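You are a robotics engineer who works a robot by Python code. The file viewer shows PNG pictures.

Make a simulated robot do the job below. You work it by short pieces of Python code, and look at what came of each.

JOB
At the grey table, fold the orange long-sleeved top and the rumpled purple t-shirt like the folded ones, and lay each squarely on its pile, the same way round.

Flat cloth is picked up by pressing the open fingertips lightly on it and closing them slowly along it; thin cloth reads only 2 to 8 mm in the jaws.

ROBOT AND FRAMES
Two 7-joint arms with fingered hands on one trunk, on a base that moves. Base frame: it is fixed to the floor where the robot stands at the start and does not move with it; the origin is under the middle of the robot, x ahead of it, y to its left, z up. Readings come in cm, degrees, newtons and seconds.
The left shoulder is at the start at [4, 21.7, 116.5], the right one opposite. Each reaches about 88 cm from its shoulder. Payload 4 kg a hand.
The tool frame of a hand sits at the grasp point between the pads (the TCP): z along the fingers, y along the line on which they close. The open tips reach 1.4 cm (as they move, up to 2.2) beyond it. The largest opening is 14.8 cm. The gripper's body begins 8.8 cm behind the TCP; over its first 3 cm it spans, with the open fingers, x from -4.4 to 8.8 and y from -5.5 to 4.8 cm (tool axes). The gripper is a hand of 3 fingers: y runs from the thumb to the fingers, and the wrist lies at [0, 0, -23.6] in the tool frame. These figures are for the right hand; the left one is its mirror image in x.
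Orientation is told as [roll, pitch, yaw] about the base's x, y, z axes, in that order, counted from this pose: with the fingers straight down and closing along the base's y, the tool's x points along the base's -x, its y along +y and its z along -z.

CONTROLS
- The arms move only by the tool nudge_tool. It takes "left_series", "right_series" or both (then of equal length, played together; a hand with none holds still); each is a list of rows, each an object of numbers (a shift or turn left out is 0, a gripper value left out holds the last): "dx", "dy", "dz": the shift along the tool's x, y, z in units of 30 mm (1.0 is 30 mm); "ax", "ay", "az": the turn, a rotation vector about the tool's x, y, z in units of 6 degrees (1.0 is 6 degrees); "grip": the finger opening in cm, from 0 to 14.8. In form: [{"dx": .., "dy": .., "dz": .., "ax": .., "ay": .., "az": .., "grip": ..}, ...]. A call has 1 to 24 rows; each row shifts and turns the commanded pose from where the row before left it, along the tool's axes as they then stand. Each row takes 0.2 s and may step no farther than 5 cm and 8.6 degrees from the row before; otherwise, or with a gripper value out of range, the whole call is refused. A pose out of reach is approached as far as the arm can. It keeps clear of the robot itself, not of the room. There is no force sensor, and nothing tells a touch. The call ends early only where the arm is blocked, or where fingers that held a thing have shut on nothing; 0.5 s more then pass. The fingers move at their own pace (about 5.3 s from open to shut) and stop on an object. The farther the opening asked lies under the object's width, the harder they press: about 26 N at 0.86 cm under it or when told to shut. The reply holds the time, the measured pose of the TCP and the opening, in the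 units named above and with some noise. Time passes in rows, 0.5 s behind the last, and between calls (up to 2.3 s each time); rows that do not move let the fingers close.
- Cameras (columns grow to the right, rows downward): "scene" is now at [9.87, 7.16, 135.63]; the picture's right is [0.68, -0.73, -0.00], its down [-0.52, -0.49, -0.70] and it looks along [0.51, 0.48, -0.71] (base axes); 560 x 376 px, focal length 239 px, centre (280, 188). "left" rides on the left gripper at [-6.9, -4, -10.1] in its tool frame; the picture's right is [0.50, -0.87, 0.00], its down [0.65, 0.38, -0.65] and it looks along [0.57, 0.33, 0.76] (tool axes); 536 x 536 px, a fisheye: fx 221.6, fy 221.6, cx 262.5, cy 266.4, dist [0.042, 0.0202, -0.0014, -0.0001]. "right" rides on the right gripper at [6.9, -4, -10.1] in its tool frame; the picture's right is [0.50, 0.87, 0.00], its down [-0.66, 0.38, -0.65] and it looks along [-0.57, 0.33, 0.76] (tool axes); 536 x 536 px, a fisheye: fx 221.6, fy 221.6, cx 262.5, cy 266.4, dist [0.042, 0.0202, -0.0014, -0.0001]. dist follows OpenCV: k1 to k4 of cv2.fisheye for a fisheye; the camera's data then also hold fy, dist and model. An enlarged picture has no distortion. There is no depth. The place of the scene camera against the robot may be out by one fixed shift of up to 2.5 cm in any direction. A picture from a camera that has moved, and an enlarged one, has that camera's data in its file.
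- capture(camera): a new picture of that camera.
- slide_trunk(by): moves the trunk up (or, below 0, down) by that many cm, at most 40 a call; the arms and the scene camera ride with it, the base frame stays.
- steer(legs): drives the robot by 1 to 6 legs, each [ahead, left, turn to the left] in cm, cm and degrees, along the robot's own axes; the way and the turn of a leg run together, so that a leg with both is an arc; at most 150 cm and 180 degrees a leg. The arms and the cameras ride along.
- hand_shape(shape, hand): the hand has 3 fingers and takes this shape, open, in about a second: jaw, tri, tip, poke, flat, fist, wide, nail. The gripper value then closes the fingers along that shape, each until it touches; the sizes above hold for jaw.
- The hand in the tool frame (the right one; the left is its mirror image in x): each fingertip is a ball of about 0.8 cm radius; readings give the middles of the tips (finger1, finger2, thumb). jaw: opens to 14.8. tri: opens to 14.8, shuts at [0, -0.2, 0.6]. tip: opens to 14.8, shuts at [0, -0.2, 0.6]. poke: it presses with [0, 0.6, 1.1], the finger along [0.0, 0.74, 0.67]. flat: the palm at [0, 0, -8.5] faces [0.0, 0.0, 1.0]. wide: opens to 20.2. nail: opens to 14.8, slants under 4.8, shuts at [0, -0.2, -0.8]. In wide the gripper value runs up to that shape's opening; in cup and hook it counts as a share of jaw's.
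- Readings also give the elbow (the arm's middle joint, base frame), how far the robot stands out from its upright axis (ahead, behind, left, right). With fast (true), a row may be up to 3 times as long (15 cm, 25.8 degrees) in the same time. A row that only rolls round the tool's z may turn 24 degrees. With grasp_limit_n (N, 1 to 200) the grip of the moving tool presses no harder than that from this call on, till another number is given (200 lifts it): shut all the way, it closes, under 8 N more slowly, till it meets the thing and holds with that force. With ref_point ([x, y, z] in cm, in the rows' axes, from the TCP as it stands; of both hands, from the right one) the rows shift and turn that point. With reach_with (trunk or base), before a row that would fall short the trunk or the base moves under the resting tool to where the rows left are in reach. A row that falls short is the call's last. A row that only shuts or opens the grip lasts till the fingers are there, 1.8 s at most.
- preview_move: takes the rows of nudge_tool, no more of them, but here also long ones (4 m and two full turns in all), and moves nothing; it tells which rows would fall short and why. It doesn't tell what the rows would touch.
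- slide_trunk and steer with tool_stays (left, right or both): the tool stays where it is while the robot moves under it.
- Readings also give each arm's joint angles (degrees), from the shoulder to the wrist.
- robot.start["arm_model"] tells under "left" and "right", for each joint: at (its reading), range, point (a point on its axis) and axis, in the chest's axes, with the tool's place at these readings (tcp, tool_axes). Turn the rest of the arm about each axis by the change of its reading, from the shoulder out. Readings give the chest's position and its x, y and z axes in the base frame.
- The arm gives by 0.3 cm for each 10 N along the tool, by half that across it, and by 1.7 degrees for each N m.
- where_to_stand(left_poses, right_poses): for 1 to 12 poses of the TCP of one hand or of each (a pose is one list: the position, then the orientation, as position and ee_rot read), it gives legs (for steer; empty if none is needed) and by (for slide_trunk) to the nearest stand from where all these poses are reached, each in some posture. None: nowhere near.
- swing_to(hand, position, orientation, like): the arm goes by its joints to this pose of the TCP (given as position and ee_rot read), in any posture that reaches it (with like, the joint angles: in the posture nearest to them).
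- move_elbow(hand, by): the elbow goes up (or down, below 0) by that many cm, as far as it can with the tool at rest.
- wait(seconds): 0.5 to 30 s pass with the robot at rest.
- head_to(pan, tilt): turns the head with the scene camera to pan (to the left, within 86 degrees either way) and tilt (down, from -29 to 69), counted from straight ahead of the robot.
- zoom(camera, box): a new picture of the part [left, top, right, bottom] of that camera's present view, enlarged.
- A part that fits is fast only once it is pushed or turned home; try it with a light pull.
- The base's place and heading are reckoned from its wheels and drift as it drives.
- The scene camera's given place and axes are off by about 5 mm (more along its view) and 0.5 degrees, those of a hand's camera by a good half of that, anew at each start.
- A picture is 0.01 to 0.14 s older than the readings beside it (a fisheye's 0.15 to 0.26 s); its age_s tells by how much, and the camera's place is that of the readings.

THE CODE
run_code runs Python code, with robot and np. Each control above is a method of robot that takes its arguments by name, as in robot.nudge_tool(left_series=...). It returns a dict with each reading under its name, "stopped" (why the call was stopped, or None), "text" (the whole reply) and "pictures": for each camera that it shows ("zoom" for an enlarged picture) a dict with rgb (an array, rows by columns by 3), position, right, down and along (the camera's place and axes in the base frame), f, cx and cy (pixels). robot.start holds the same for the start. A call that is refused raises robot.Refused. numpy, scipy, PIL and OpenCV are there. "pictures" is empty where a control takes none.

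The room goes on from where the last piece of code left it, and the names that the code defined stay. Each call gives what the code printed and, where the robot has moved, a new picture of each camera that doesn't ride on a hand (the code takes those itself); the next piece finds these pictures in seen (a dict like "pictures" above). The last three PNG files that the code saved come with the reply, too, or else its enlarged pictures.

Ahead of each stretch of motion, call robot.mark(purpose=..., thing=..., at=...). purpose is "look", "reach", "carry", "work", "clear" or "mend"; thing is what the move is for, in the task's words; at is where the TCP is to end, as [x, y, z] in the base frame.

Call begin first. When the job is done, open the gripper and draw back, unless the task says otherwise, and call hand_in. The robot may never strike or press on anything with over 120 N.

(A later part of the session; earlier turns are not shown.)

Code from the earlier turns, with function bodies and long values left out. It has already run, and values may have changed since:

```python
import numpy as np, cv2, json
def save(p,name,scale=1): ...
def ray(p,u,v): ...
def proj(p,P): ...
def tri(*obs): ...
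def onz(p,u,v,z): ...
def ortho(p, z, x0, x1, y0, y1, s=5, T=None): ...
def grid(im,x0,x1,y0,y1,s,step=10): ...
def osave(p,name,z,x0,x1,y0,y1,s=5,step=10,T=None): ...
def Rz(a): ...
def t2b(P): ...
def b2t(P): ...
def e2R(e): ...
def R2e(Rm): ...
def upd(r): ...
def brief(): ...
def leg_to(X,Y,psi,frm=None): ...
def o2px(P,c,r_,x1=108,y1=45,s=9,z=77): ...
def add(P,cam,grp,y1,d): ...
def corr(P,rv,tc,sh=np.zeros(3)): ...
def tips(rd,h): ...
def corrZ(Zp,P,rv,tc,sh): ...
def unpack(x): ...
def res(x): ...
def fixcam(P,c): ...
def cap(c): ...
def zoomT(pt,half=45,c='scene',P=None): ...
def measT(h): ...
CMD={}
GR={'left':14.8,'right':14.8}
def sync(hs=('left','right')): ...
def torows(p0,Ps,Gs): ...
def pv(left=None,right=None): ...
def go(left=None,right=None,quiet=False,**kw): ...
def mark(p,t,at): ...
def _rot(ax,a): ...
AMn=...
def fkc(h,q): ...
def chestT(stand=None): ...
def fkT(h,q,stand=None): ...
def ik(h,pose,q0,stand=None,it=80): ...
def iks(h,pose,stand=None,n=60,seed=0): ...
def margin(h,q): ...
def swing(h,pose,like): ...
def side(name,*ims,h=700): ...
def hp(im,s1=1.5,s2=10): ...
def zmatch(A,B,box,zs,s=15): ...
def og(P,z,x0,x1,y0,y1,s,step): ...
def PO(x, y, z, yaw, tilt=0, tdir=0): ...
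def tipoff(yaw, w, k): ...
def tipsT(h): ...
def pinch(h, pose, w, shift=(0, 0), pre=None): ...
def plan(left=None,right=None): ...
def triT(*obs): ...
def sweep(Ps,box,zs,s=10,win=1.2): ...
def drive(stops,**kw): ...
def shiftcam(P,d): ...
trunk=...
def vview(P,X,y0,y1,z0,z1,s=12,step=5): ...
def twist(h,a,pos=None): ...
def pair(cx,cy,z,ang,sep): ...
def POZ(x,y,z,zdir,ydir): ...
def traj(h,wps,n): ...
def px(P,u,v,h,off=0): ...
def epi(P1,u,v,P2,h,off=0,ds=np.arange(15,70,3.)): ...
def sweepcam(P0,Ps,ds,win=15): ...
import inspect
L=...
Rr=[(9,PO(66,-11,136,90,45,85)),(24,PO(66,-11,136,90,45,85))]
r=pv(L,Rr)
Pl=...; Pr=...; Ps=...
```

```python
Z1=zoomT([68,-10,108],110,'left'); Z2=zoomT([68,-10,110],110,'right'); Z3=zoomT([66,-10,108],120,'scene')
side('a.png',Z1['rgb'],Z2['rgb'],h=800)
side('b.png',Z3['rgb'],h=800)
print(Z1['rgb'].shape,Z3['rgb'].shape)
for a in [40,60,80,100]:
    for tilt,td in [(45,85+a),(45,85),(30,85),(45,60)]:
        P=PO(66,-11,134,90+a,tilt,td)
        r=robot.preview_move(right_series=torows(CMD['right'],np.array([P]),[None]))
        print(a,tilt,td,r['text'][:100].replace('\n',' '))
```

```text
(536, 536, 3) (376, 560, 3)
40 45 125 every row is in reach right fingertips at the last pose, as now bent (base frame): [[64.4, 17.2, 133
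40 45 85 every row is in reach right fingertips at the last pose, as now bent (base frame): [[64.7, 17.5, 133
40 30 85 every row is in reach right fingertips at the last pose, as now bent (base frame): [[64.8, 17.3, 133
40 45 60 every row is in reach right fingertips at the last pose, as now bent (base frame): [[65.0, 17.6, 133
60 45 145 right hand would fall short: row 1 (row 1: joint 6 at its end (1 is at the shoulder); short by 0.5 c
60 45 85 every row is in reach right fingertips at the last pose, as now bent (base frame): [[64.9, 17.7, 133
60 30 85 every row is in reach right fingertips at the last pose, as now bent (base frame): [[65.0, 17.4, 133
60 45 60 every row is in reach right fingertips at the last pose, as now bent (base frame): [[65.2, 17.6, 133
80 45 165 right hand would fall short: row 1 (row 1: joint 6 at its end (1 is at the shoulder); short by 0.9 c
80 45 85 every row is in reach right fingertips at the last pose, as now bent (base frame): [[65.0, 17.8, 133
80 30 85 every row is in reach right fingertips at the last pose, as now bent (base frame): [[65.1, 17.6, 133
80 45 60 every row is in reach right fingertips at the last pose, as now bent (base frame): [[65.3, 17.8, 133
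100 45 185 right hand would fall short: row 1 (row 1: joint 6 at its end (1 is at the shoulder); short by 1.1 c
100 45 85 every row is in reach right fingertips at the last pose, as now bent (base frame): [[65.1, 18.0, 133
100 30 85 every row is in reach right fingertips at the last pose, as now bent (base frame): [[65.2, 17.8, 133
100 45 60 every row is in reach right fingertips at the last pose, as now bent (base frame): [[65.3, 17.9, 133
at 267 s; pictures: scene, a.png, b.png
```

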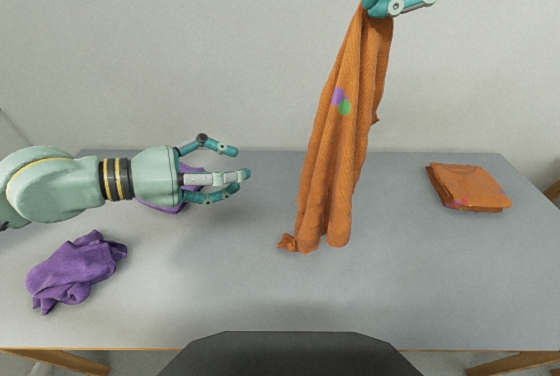

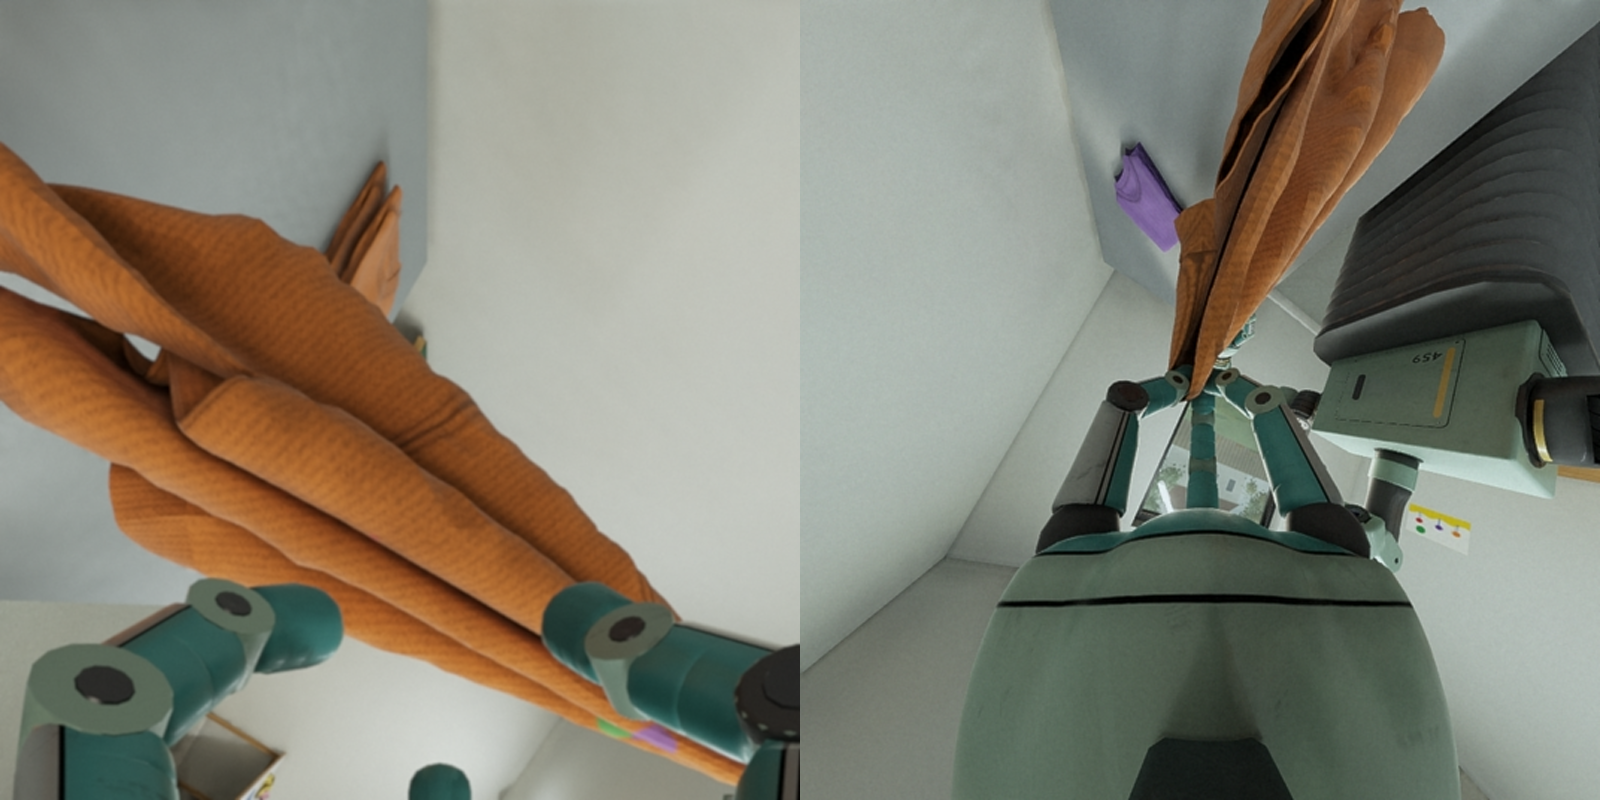

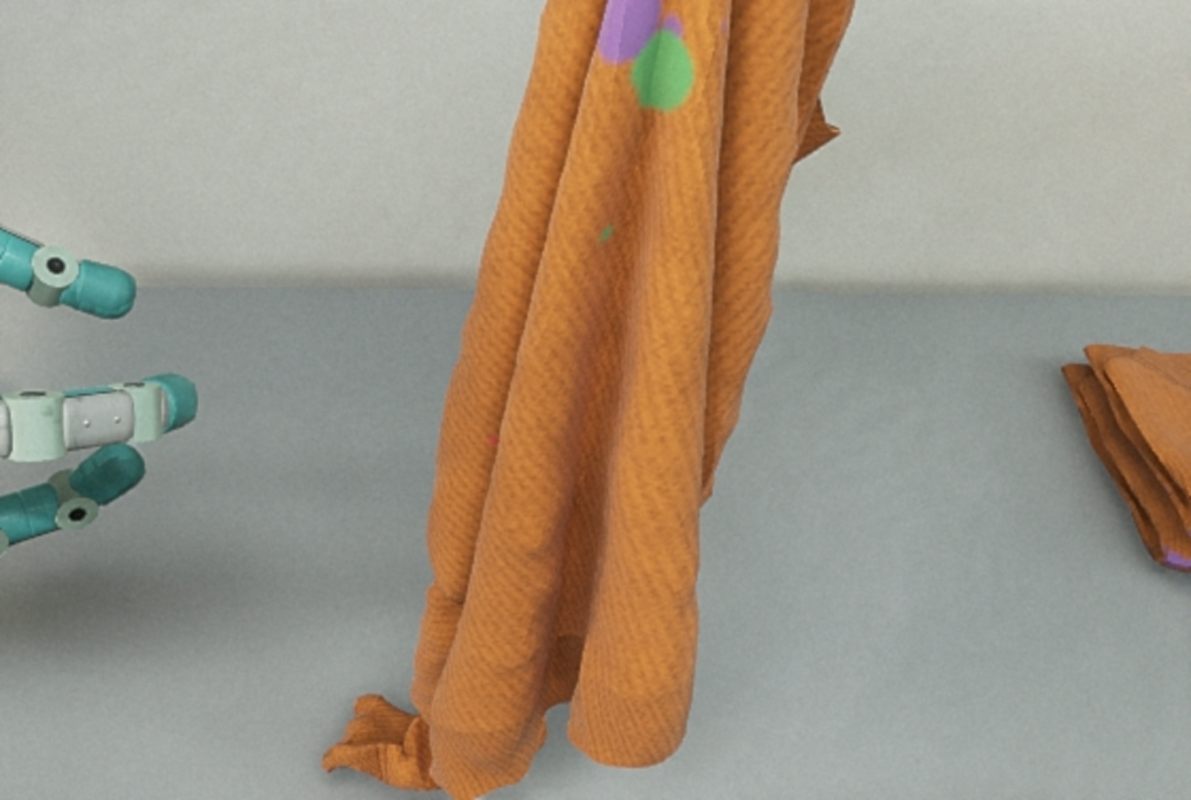

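```python
Rr=[(8,PO(65,-10.5,136,145,45,100)),(16,PO(64,-10,136,200,45,112))]
r=pv(None,Rr)
if 'every row' in r['text']:
    go(None,Rr)
    robot.wait(seconds=1.0)
    Ps=cap('scene'); Pl=cap('left'); Pr=cap('right')
    Z1=zoomT([65,-8,108],110,'left'); Z3=zoomT([64,-8,110],130,'scene')
    side('a.png',Z1['rgb'],Pr['rgb'],h=800)
    side('b.png',Z3['rgb'],h=800)
```

```text
right max step 0.2 max turn 7.8
every row is in reach
right fingertips at the last pose, as now bent (base frame): [[62.6, 18.1, 135.2], [61.9, 17.4, 135.1], [61.6, 18.4, 136.2]]
left T [ 61.91   8.09 112.96] [-61.8  56.8  49. ] w 5.51 q [74.0, 66.9, -70.6, 135.7, -104.6, 26.3, 60.2] elb [ 39.  53. 116.]
right T [ 64.14  -9.9  136.07] [ -44.9   -1.4 -159.6] w 0.0 q [125.2, 29.0, -90.0, 61.7, -69.1, 124.1, -99.9] elb [ 49. -38. 139.]
t 270.7 base T [18.  -0.8] -0.1 chest z 119.27 stopped None
right err [ 0.14  0.1   0.07  0.08  0.01 -0.19] tips [[0.49, 0.34, 0.7], [-0.53, 0.5, 0.8], [-0.01, -0.97, 0.65]]
at 272 s; pictures: scene, a.png, b.png
```

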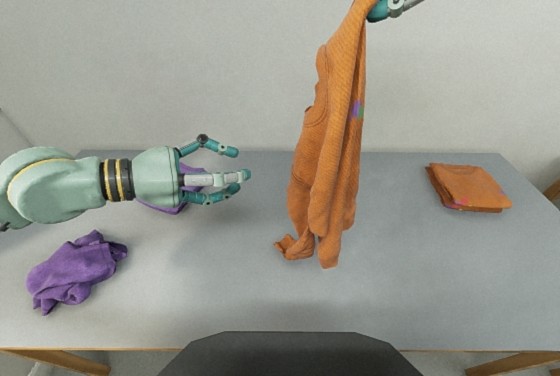

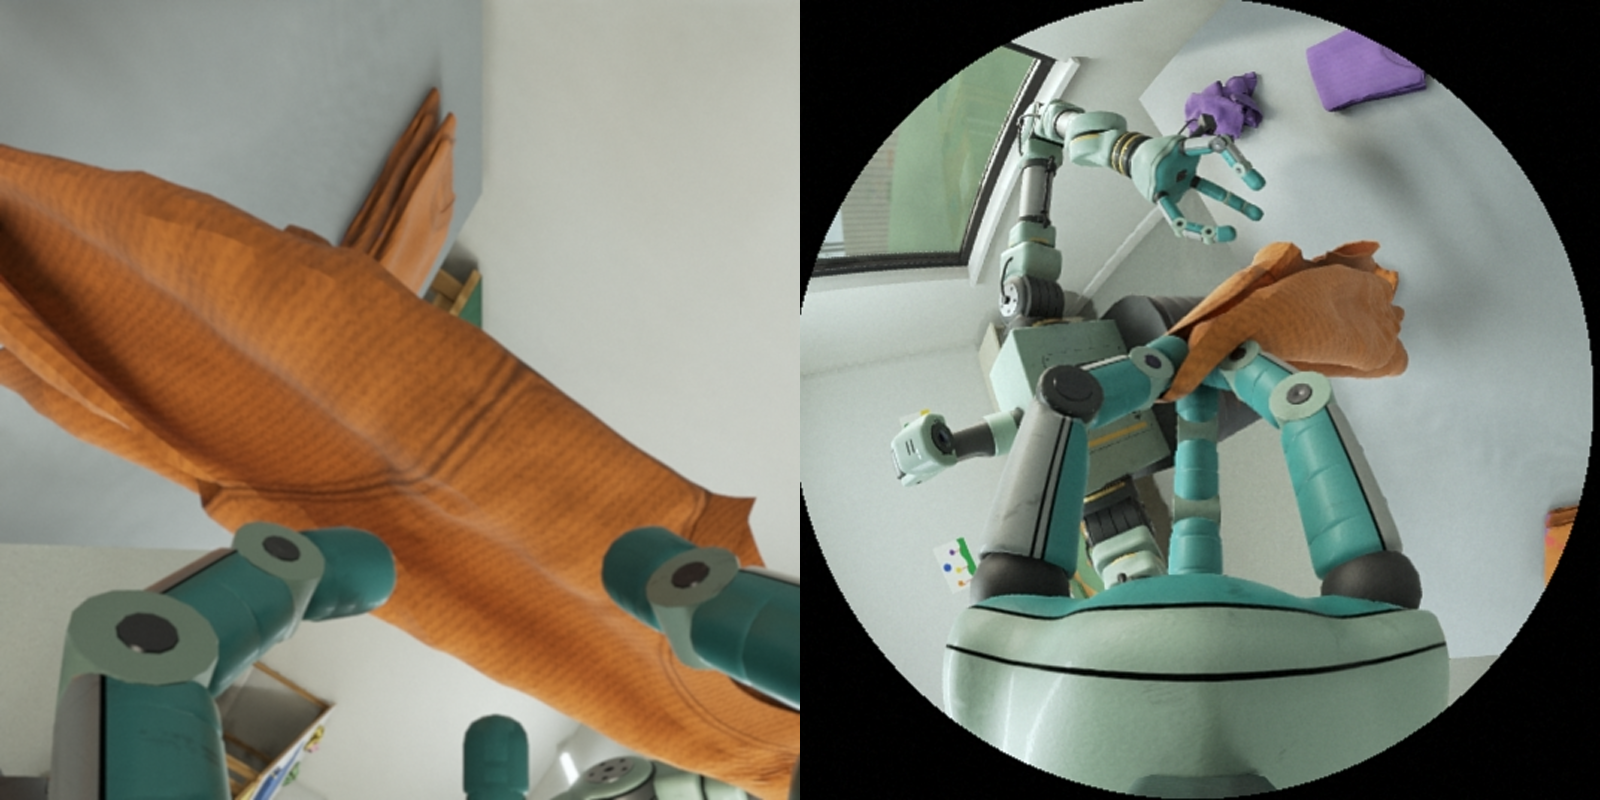

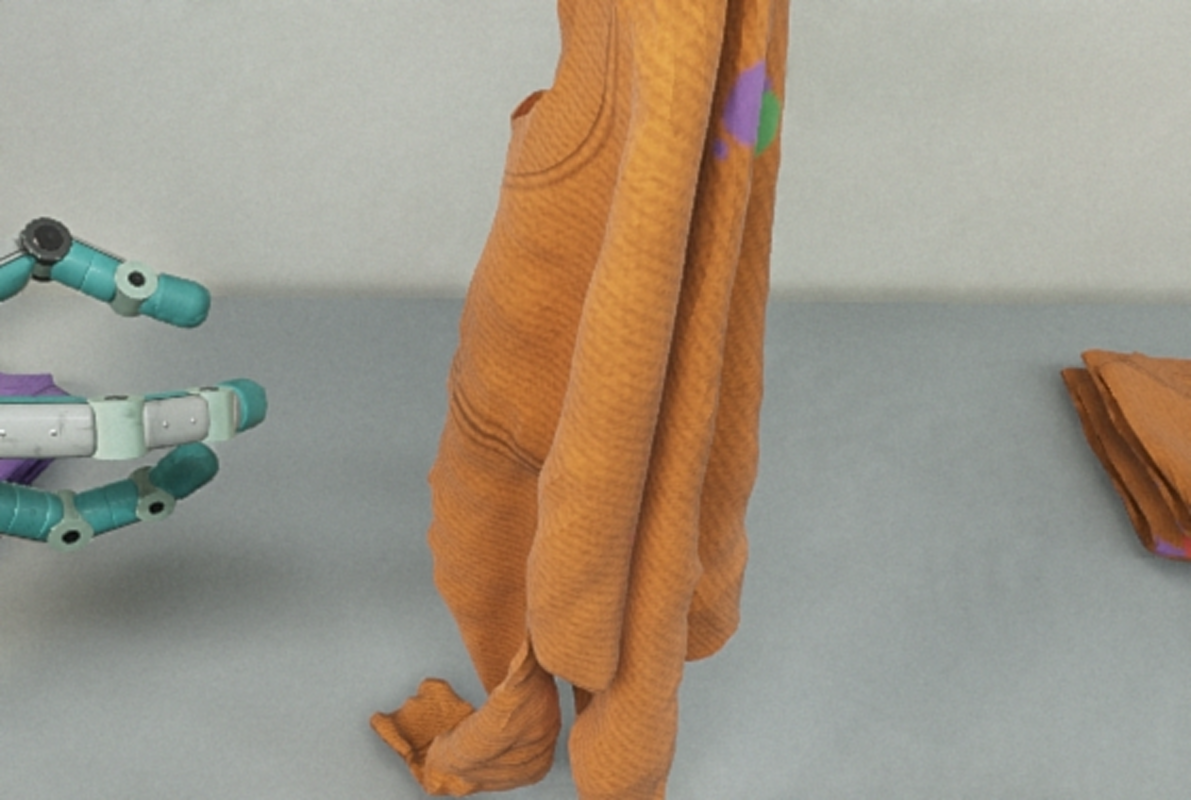

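```python
print('shoulder',triT(px(Z1,527,367,800),px(Z3,453,388,800)))
print('collar seam edge',triT(px(Z1,707,493,800),px(Z3,505,178,800)))
print('collar corner',triT(px(Z1,752,497,800),px(Z3,513,115,800)))
print('seam bend',triT(px(Z1,432,474,800),px(Z3,490,435,800)))
print('seam bend2',triT(px(Z1,432,474,800),px(Z3,470,415,800)))
epi(Z1,432,474,Z3,800,ds=np.arange(18,32,1.))
Za=zoomT([67,-5,106],40,'left'); Zb=zoomT([67,-5,106],40,'scene')
side('a.png',Za['rgb'],Zb['rgb'],h=700)
print(b2t(Z1['position']),b2t(Z3['position']))
```

```text
shoulder (array([ 69. ,  -2.1, 108.3]), [1.47, 1.47])
collar seam edge (array([ 70.3,  -3.8, 117.3]), [0.61, 0.61])
collar corner (array([ 71.4,  -4.1, 119.2]), [0.37, 0.37])
seam bend (array([ 64.9,  -3.7, 108. ]), [0.46, 0.46])
seam bend2 (array([ 65.1,  -2.8, 108.4]), [0.06, 0.06])
[ 62.6   4.  118.1] 293 257
[ 62.5   3.1 118.4] 319 249
[ 62.5   2.1 118.8] 346 242
[ 62.4   1.2 119.2] 373 234
[ 62.4   0.3 119.5] 401 226
[ 62.3  -0.7 119.9] 428 218
[ 62.3  -1.6 120.2] 457 210
[ 62.2  -2.5 120.6] 486 201
[ 62.2  -3.5 120.9] 515 193
[ 62.1  -4.4 121.3] 545 184
[ 62.1  -5.3 121.6] 575 176
[ 62.   -6.3 122. ] 605 167
[ 62.   -7.2 122.3] 637 158
[ 61.9  -8.1 122.7] 668 149
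[ 63.46824518  20.79919565 111.71143473] [ 30.58234171   0.48236941 140.16151302]
at 272 s; pictures: a.png
```

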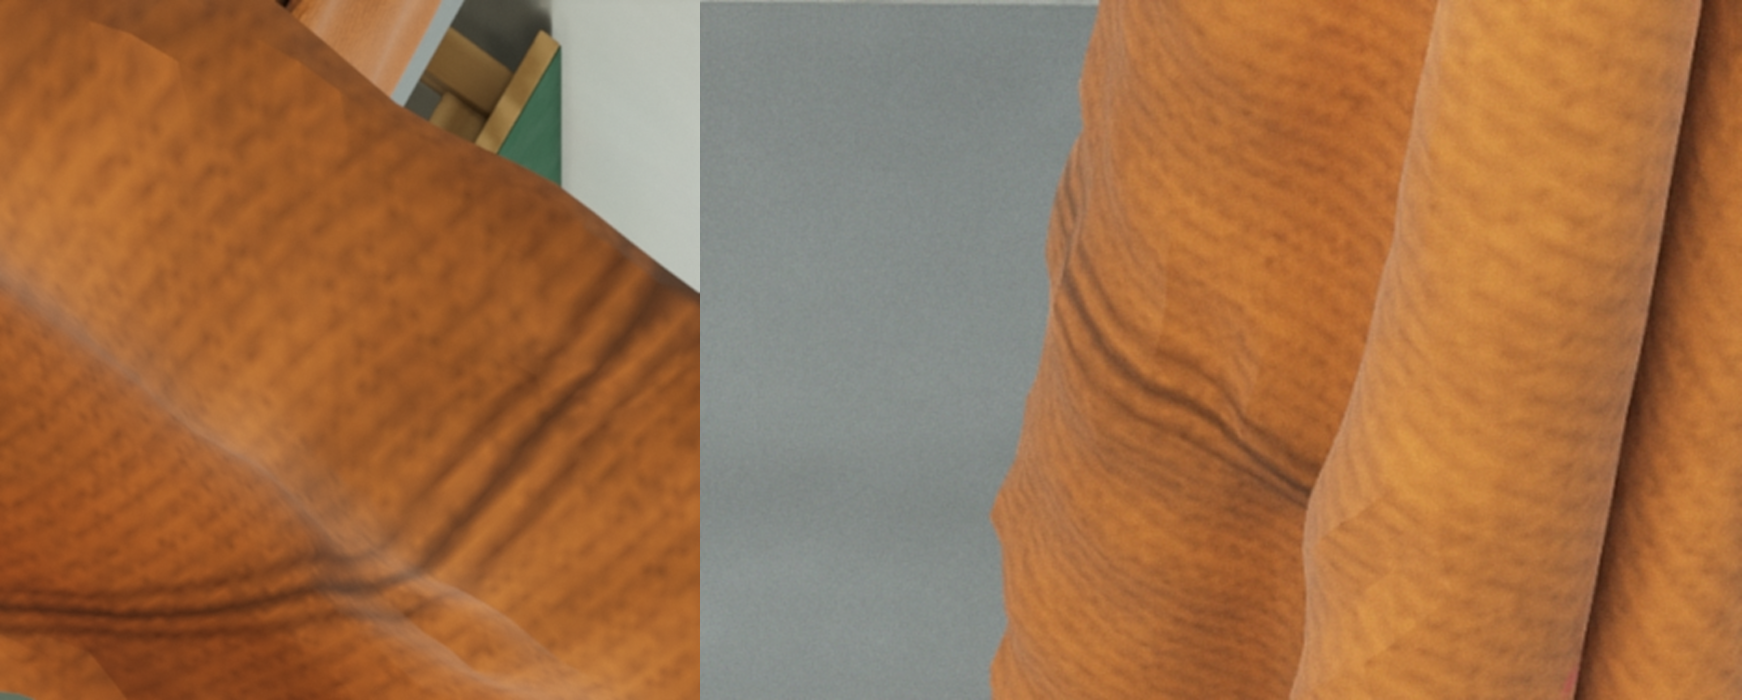

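```python
print([ (j['range']) for j in robot.start['arm_model']['right']['joints']] if 'joints' in robot.start['arm_model']['right'] else robot.start['arm_model']['right'].keys())
def chk(h,P):
    r=robot.preview_move(**{h+'_series':torows(CMD[h],np.array([P]),[None])}); return 'OK' if 'every row' in r['text'] else r['text'][:130].replace('\n',' ')
for a in [30,45,60]:
    for pos in [(60,-4,134),(56,0,134),(52,4,134)]:
        for tilt in [45,65]:
            print(a,pos,tilt,chk('right',PO(*pos,200+a,tilt,112+a)))
for td in [-110,-125,-140,-155]:
    for pos in [(62,2,107),(58,6,107)]:
        print(td,pos,chk('left',PO(*pos,td+180,80,td)))
```

```text
dict_keys(['at', 'range', 'point', 'axis', 'slides', 'tcp', 'tool_axes'])
30 (60, -4, 134) 45 OK
30 (60, -4, 134) 65 OK
30 (56, 0, 134) 45 OK
30 (56, 0, 134) 65 OK
30 (52, 4, 134) 45 OK
30 (52, 4, 134) 65 OK
45 (60, -4, 134) 45 right hand would fall short: row 1 (row 1: joint 6 at its end (1 is at the shoulder); short by 2.2 cm and 13.0 degrees; the last p
45 (60, -4, 134) 65 right hand would fall short: row 1 (row 1: joint 6 at its end (1 is at the shoulder); short by 2.6 cm and 17.0 degrees; the last p
45 (56, 0, 134) 45 OK
45 (56, 0, 134) 65 OK
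45 (52, 4, 134) 45 OK
45 (52, 4, 134) 65 OK
60 (60, -4, 134) 45 right hand would fall short: row 1 (row 1: joint 6, 7 at its end (1 is at the shoulder); short by 3.8 cm and 32.0 degrees; no clea
60 (60, -4, 134) 65 right hand would fall short: row 1 (row 1: joint 6 at its end (1 is at the shoulder); short by 4.3 cm and 36.0 degrees; no clear p
60 (56, 0, 134) 45 right hand would fall short: row 1 (row 1: joint 6, 7 at its end (1 is at the shoulder); short by 4.2 cm and 20.0 degrees; the las
60 (56, 0, 134) 65 right hand would fall short: row 1 (row 1: joint 6 at its end (1 is at the shoulder); short by 5.7 cm and 28.0 degrees; no clear p
60 (52, 4, 134) 45 right hand would fall short: row 1 (row 1: joint 6, 7 at its end (1 is at the shoulder); short by 1.6 cm and 5.0 degrees; the last
60 (52, 4, 134) 65 right hand would fall short: row 1 (row 1: joint 6 at its end (1 is at the shoulder); short by 3.3 cm and 11.0 degrees; the last p
-110 (62, 2, 107) OK
-110 (58, 6, 107) OK
-125 (62, 2, 107) OK
-125 (58, 6, 107) OK
-140 (62, 2, 107) OK
-140 (58, 6, 107) OK
-155 (62, 2, 107) OK
-155 (58, 6, 107) OK
at 272 s; pictures: scene
```

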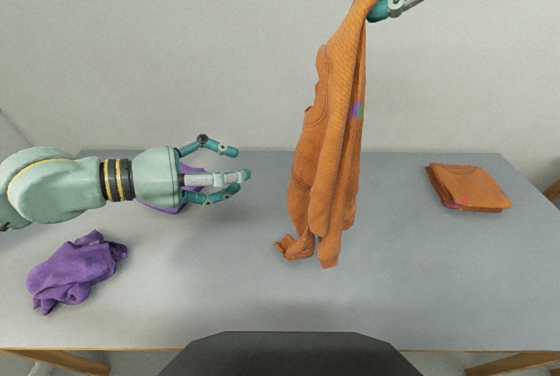

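```python
Rr=[(12,PO(55,-4,135,232,48,143))]
L=[(12,PO(68,11,108,42,82,-138),5.4)]
r=pv(L,Rr)
if 'every row' in r['text']:
    go(L,Rr)
    robot.wait(seconds=1.0)
    Ps=cap('scene'); Pl=cap('left'); Pr=cap('right')
    Z1=zoomT([58,2,108],100,'left'); Z3=zoomT([58,2,110],110,'scene')
    side('a.png',Z1['rgb'],Pr['rgb'],h=800)
    side('b.png',Z3['rgb'],h=800)
```

```text
left max step 0.9 max turn 8.0
right max step 1.2 max turn 3.4
left hand would fall short: row 14 (row 14: joint 6 at its end (1 is at the shoulder); short by 0.3 cm and 2.0 degrees; no clear posture reaches the last pose from here; it does with the base 10.0 cm ahead and 0.0 to the left; it does with the tool turned by [-1.0, -2.0, 15.0] degrees about the base axes; with reach_with the robot looks for a place from which the rows are in reach)
left fingertips at the last pose, as now bent (base frame): [[55.6, 38.8, 104.9], [55.2, 38.0, 110.9], [60.2, 36.3, 107.9]]
right fingertips at the last pose, as now bent (base frame): [[51.6, 19.9, 134.2], [51.4, 18.9, 134.1], [50.6, 19.6, 135.3]]
at 272 s; pictures: scene
```

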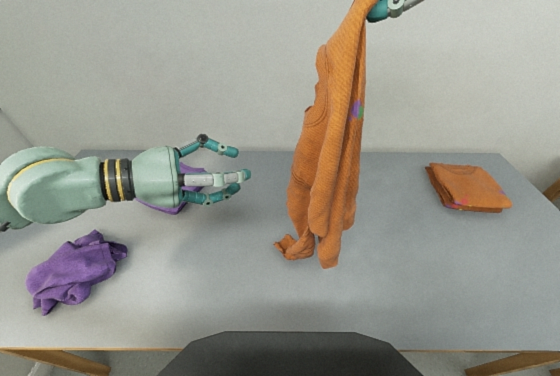

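```python
print(AMn['left']['rng'])
for P in [PO(66,9,108,48,80,-132),PO(65,9,108,52,78,-128),PO(65,10,108,58,78,-122)]:
    L=[(12,P,5.4)]
    r=pv(L,Rr)
    if 'every row' in r['text']: break
if 'every row' in r['text']:
    go(L,Rr)
    robot.wait(seconds=1.0)
    Ps=cap('scene'); Pl=cap('left'); Pr=cap('right')
    Z1=zoomT([58,2,108],100,'left'); Z3=zoomT([58,2,110],110,'scene')
    side('a.png',Z1['rgb'],Pr['rgb'],h=800)
    side('b.png',Z3['rgb'],h=800)
```

```text
[[ -66.  170.]
 [ -23.  147.]
 [-147.  147.]
 [   2.  144.]
 [-164.  164.]
 [-164.  164.]
 [-172.  172.]]
left max step 0.7 max turn 7.9
right max step 1.3 max turn 3.7
every row is in reach
left fingertips at the last pose, as now bent (base frame): [[54.6, 36.1, 104.9], [54.2, 35.0, 110.9], [59.4, 34.0, 107.9]]
right fingertips at the last pose, as now bent (base frame): [[51.6, 19.8, 134.2], [51.4, 18.9, 134.1], [50.6, 19.6, 135.3]]
left T [ 65.95   9.05 108.02] [-0.2 80.2 48. ] w 5.52 q [79.1, 29.8, -79.9, 57.2, -69.4, 132.0, -52.6] elb [ 55.  36. 114.]
right T [ 55.15  -3.86 135.07] [ -48.    -1.  -127.6] w 0.0 q [122.6, 20.6, -86.3, 68.0, -65.0, 134.0, -119.6] elb [ 52. -33. 138.]
t 275.2 base T [18.  -0.8] -0.1 chest z 119.31 stopped None
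left err [-0.05  0.05  0.02 -0.2   0.2   0.  ] tips [[-3.0, 1.76, 0.51], [3.16, 1.75, 0.6], [0.04, -3.5, 0.54]]
right err [ 0.15  0.14  0.07 -0.   -0.26  0.07] tips [[0.49, 0.34, 0.7], [-0.53, 0.5, 0.8], [-0.01, -0.97, 0.65]]
at 276 s; pictures: scene, a.png, b.png
```

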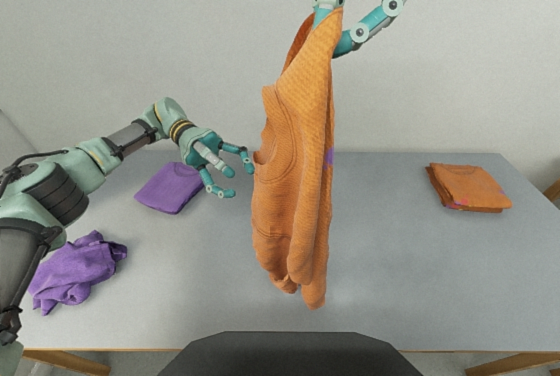

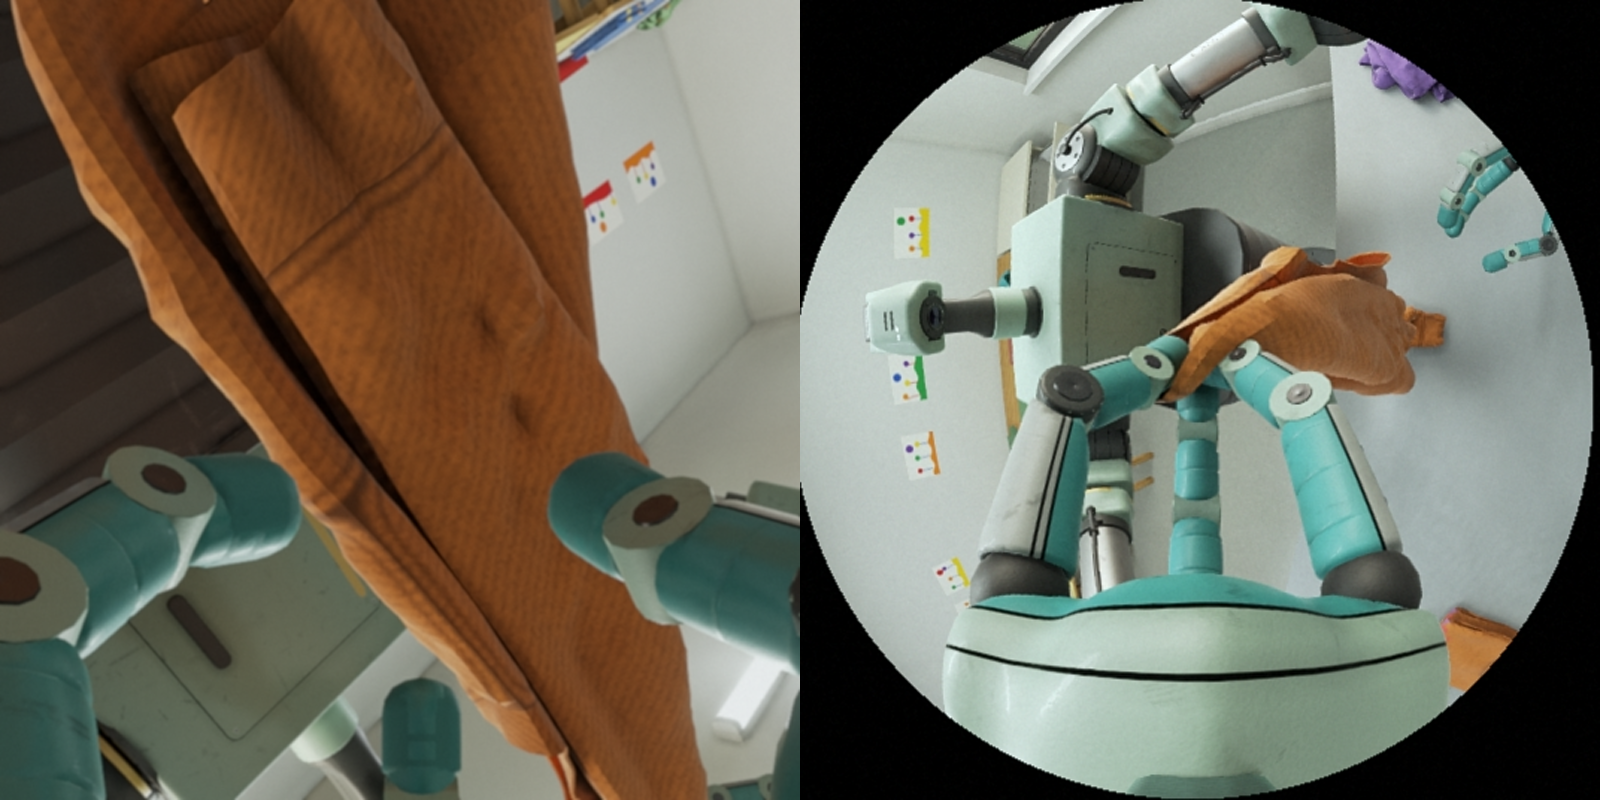

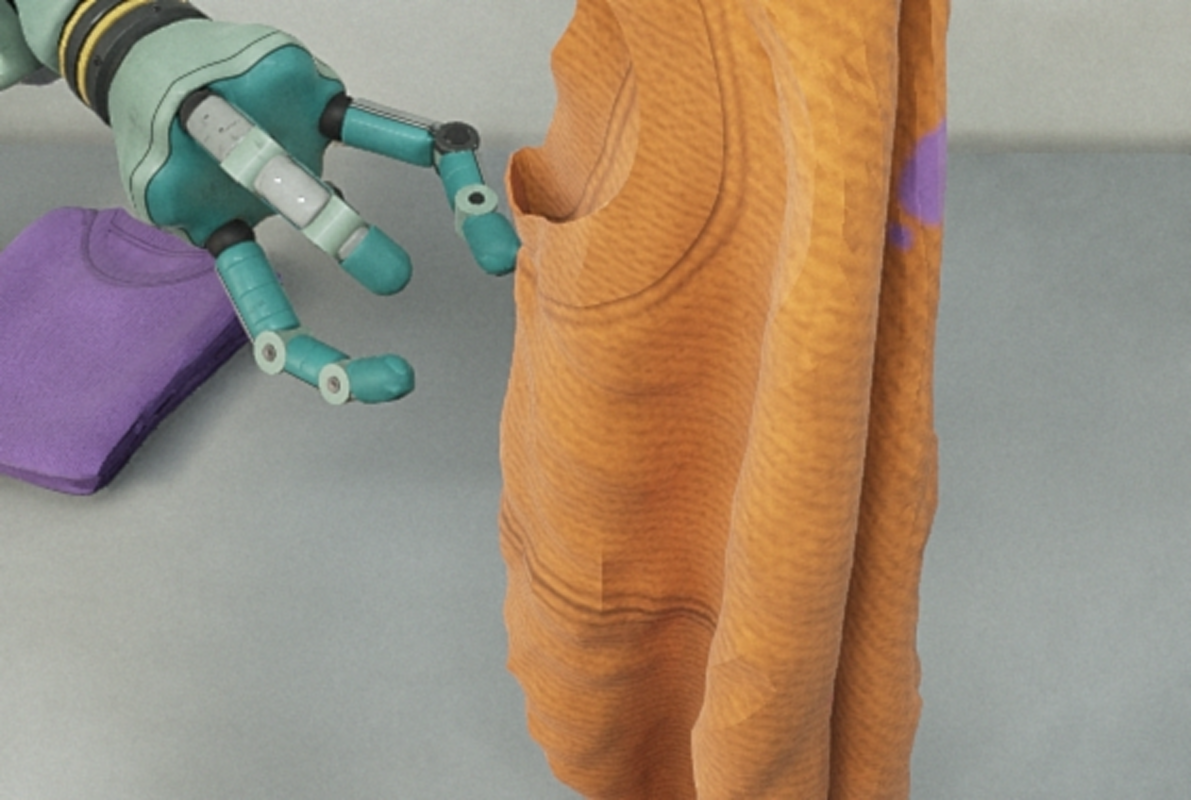

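```python
print('shoulder',triT(px(Z1,335,485,800),px(Z3,502,520,800)))
print('shoulder b',triT(px(Z1,352,470,800),px(Z3,502,512,800)))
print('collar corner',triT(px(Z1,562,752,800),px(Z3,512,152,800)))
print('collar seam',triT(px(Z1,510,700,800),px(Z3,518,270,800)))
Zr=zoomT([59,0,110],70,'right')
Za=zoomT([59,2,108],50,'left')
side('a.png',Za['rgb'],Zr['rgb'],h=800)
print(b2t(Za['position']),b2t(Zr['position']))
def pj(P,pt,h): 
    u,v=proj(P,t2b(pt)); k=h/np.asarray(P['rgb']).shape[0]; return round(float(u)*k),round(float(v)*k)
for z in [104,108,112,119]:
    print(z,[ (p,pj(Zr,[*p,z],800)) for p in [(58,3),(60,3),(60,0),(62,0),(60,-3)]])
```

```text
shoulder (array([ 55.9,   4.4, 107.5]), [0.8, 0.8])
shoulder b (array([ 56.7,   4.3, 107.2]), [1.04, 1.04])
collar corner (array([ 60.9,   4.5, 117.8]), [0.24, 0.24])
collar seam (array([ 58.5,   4. , 116.2]), [0.73, 0.73])
[ 76.3368662   14.86527715 103.01184973] [ 63.57263982  -1.30646341 144.67909343]
104 [((58, 3), (303, 408)), ((60, 3), (360, 406)), ((60, 0), (344, 481)), ((62, 0), (403, 481)), ((60, -3), (328, 552))]
108 [((58, 3), (288, 398)), ((60, 3), (351, 395)), ((60, 0), (333, 477)), ((62, 0), (399, 477)), ((60, -3), (317, 555))]
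112 [((58, 3), (271, 384)), ((60, 3), (340, 380)), ((60, 0), (321, 473)), ((62, 0), (393, 473)), ((60, -3), (303, 560))]
119 [((58, 3), (229, 353)), ((60, 3), (313, 346)), ((60, 0), (290, 462)), ((62, 0), (380, 462)), ((60, -3), (269, 570))]
at 276 s; pictures: a.png
```

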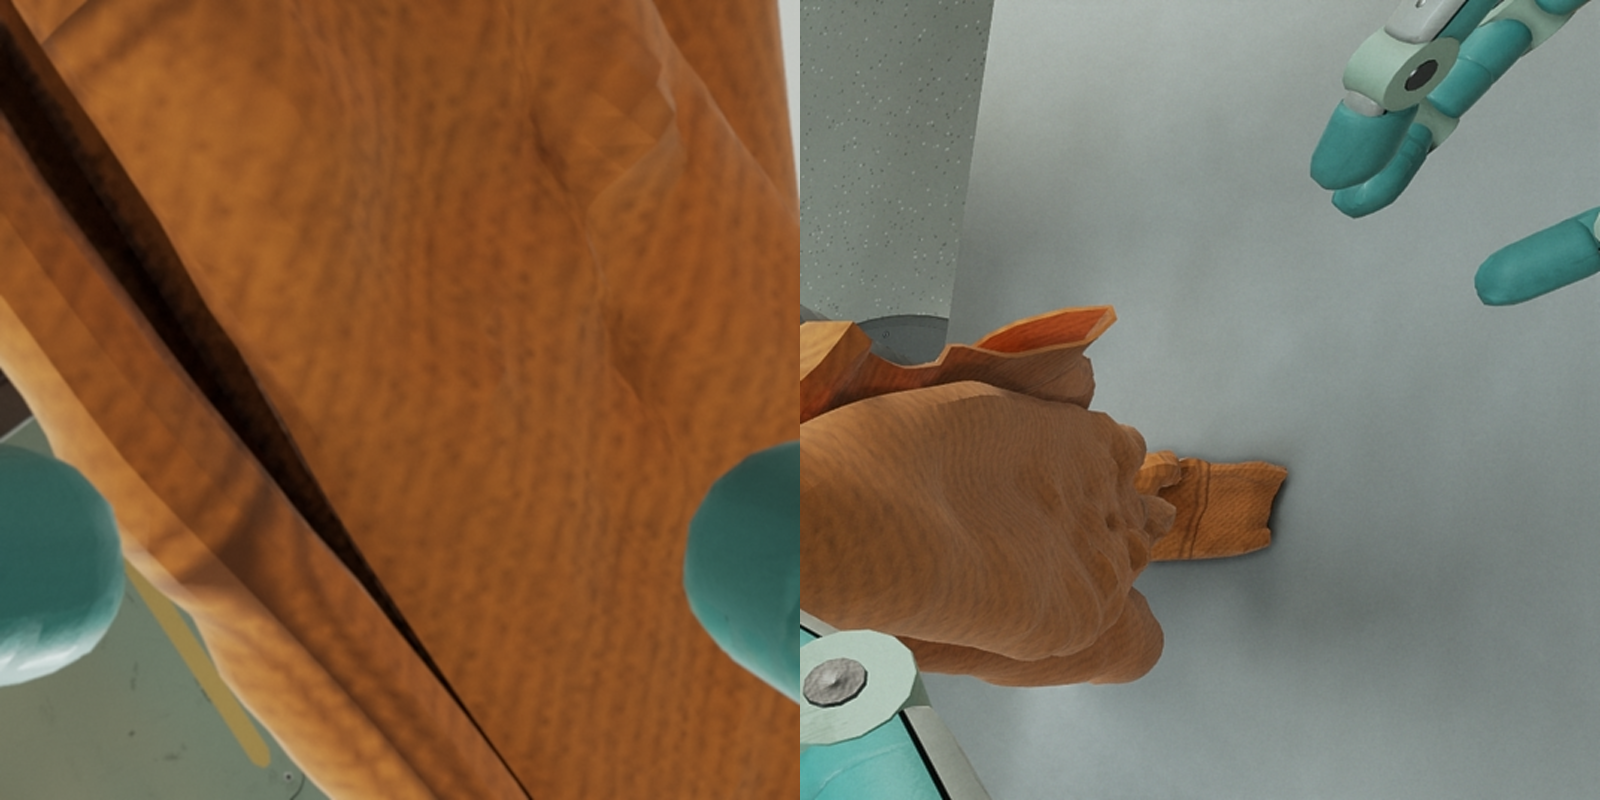

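```python
for name,(u,v) in {'ridge':(200,590),'groove':(295,495)}.items():
    o,d=ray(Za,u*536/800,v*536/800)
    print(name)
    for t in [18,19,20,21,22,23,24,25]:
        p=b2t(o+d*t); print(t,p.round(1),pj(Zr,p,800),pj(Z3,p,800))
print(tipsT('left'))
for td in [-135,-142,-150]:
    print(td,chk('left',PO(60,6,107.5,td+180,82,td)),chk('left',PO(56,3,107.5,td+180,82,td)))
```

```text
ridge
18 [ 60.8   6.8 107.3] (404, 285) (463, 393)
19 [ 60.    6.3 107.6] (372, 300) (473, 407)
20 [ 59.1   5.9 107.8] (340, 315) (484, 422)
21 [ 58.3   5.4 108. ] (309, 330) (495, 437)
22 [ 57.4   5.  108.3] (280, 344) (506, 453)
23 [ 56.5   4.5 108.5] (251, 357) (517, 469)
24 [ 55.7   4.1 108.8] (223, 370) (529, 486)
25 [ 54.8   3.6 109. ] (196, 383) (542, 503)
groove
18 [ 61.5   5.5 107. ] (419, 323) (503, 386)
19 [ 60.7   5.  107.2] (387, 339) (516, 399)
20 [ 59.8   4.5 107.5] (356, 355) (529, 413)
21 [ 59.    3.9 107.7] (326, 371) (542, 427)
22 [ 58.2   3.4 107.9] (297, 386) (556, 441)
23 [ 57.4   2.9 108.1] (269, 401) (571, 457)
24 [ 56.6   2.4 108.4] (242, 415) (586, 472)
25 [ 55.7   1.9 108.6] (215, 429) (602, 489)
[[ 64.6  10.2 105. ]
 [ 63.9   9.4 111. ]
 [ 68.2   6.3 108. ]]
-135 OK OK
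-142 OK OK
-150 OK OK
at 276 s; pictures: scene
```

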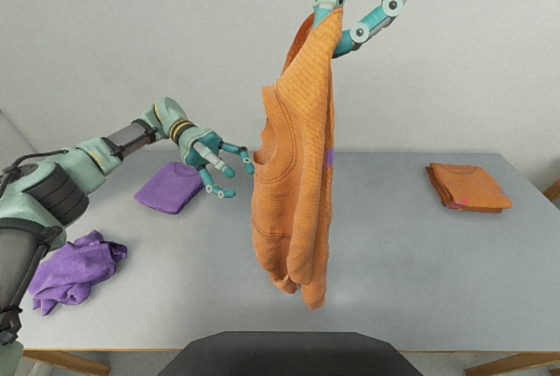

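```python
mark('reach','orange top, free shoulder point',[54.2,5.6,108.2])
L=[(5,PO(60.5,8.8,108.2,34,82,-146),5.4),(11,PO(54.2,5.6,108.2,32,82,-148),5.4)]
r=pv(L,None)
if 'every row' in r['text']:
    go(L,None)
    Ps=cap('scene'); Pl=cap('left'); Pr=cap('right')
    Z1=zoomT([55,4,108],80,'left'); Z3=zoomT([56,4,108],70,'scene'); Zr=zoomT([57,3,110],60,'right')
    side('a.png',Z1['rgb'],Zr['rgb'],h=800)
    side('b.png',Z3['rgb'],h=800)
    print(tipsT('left'))
```

```text
left max step 1.6 max turn 4.0
every row is in reach
left fingertips at the last pose, as now bent (base frame): [[45.4, 28.5, 105.1], [44.9, 27.7, 111.2], [49.5, 25.2, 108.1]]
left T [ 54.11   5.67 108.16] [-0.5 82.1 31.7] w 5.52 q [75.1, 32.6, -79.0, 84.7, -61.6, 119.9, -40.5] elb [ 53.  38. 112.]
right T [ 55.17  -3.89 135.06] [ -48.    -1.  -127.6] w 0.0 q [122.5, 20.5, -86.3, 67.9, -65.0, 134.1, -119.7] elb [ 52. -33. 138.]
t 278.8 base T [18.  -0.8] -0.1 chest z 119.32 stopped None
left err [-0.09  0.07 -0.04 -0.5   0.1  -0.3 ] tips [[-3.0, 1.76, 0.51], [3.16, 1.75, 0.6], [0.04, -3.5, 0.54]]
[[ 53.1   7.1 105.1]
 [ 52.3   6.6 111.2]
 [ 55.5   2.4 108.1]]
at 279 s; pictures: scene, a.png, b.png
```

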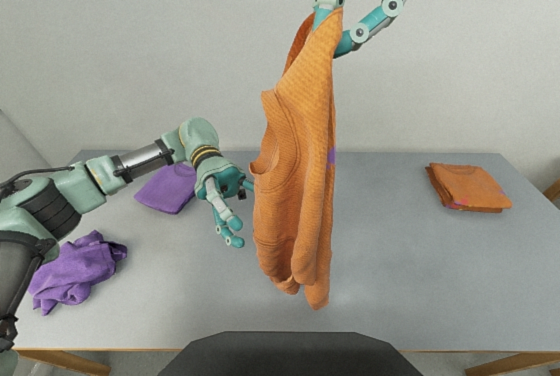

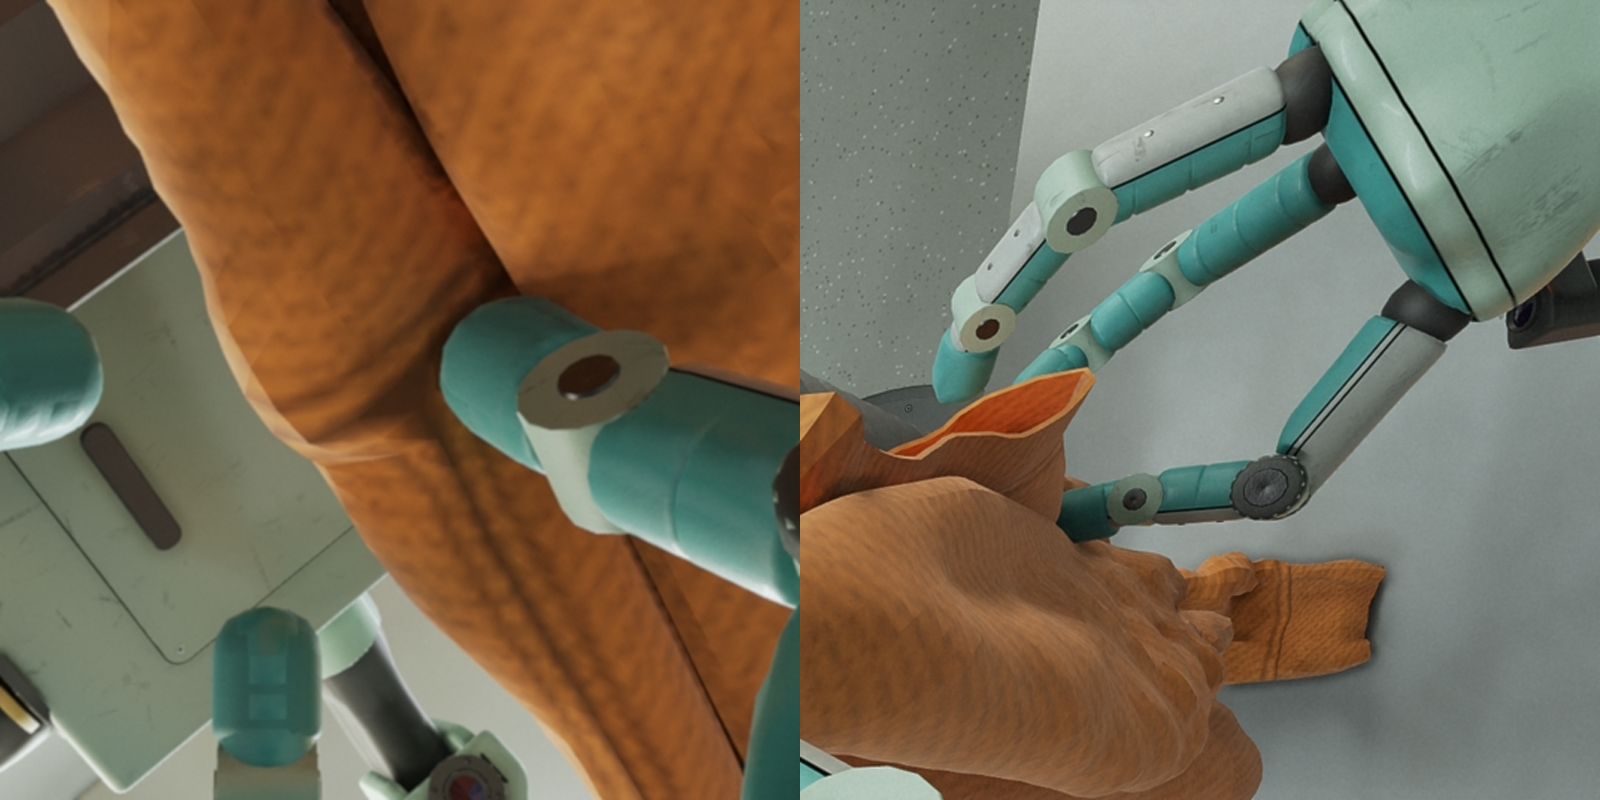

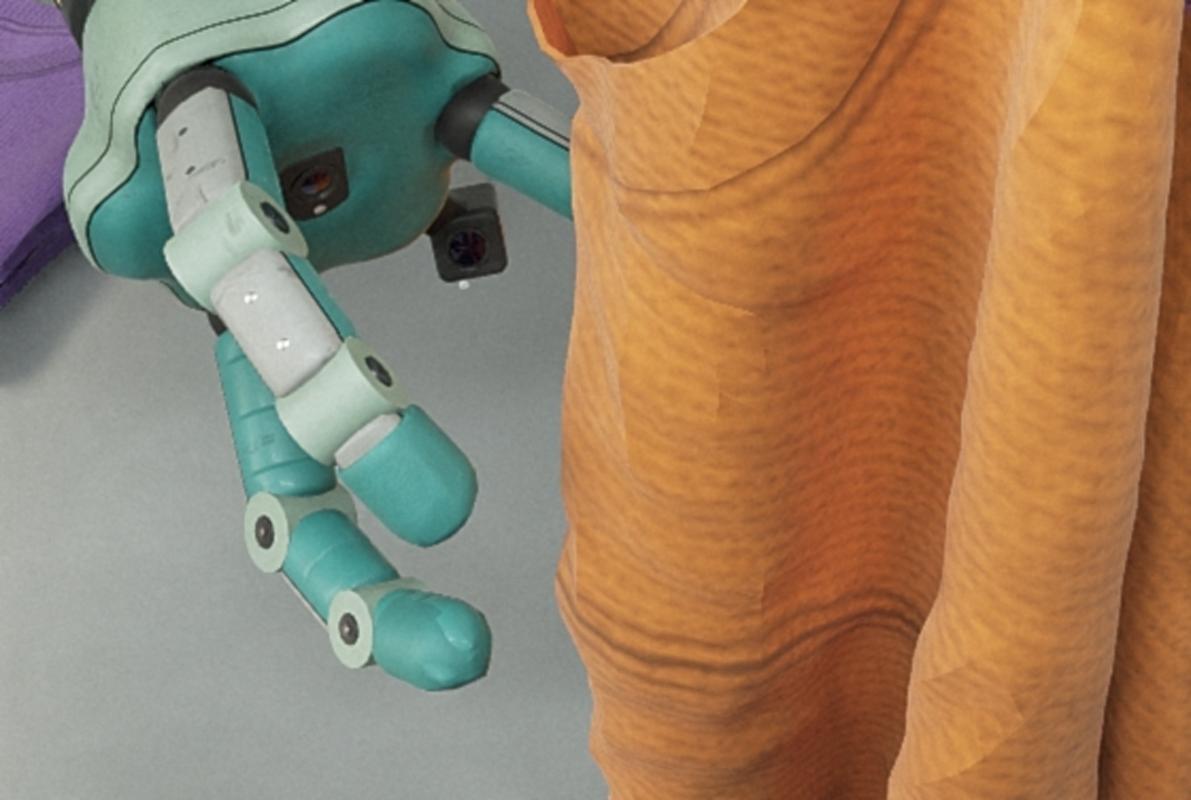

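```python
P1=PO(52.9,5.2,108.2,32,82,-148)
P2=PO(53.9,3.6,108.2,32,82,-148)
L=[(2,P1,5.4),(3,P1,0),(12,P2,0),(15,P2,0)]
go(L,None); GR['left']=0
Ps=cap('scene'); Pl=cap('left'); Pr=cap('right')
Z1=zoomT([54,3.5,108],80,'left'); Z3=zoomT([55,3.5,108],70,'scene'); Zr=zoomT([56,3,110],60,'right')
side('a.png',Z1['rgb'],Zr['rgb'],h=800)
side('b.png',Z3['rgb'],h=800)
print(tipsT('left'))
```

```text
left T [ 53.78   3.6  108.21] [-0.7 82.1 31.5] w 0.0 q [74.6, 30.5, -78.3, 85.4, -60.4, 116.4, -37.2] elb [ 54.  37. 111.]
right T [ 55.18  -3.9  135.07] [ -48.    -1.  -127.6] w 0.0 q [122.6, 20.5, -86.3, 67.9, -65.0, 134.1, -119.7] elb [ 52. -33. 138.]
t 288.4 base T [18.  -0.8] -0.1 chest z 119.32 stopped None
left err [-0.12  0.    0.01 -0.7   0.1  -0.5 ] tips [[-0.46, 0.39, 0.65], [0.64, 0.58, 0.79], [0.05, -0.64, 0.58]]
[[ 53.1   3.6 107.7]
 [ 52.7   3.6 108.7]
 [ 53.6   2.8 108.2]]
at 288 s; pictures: scene, a.png, b.png
```

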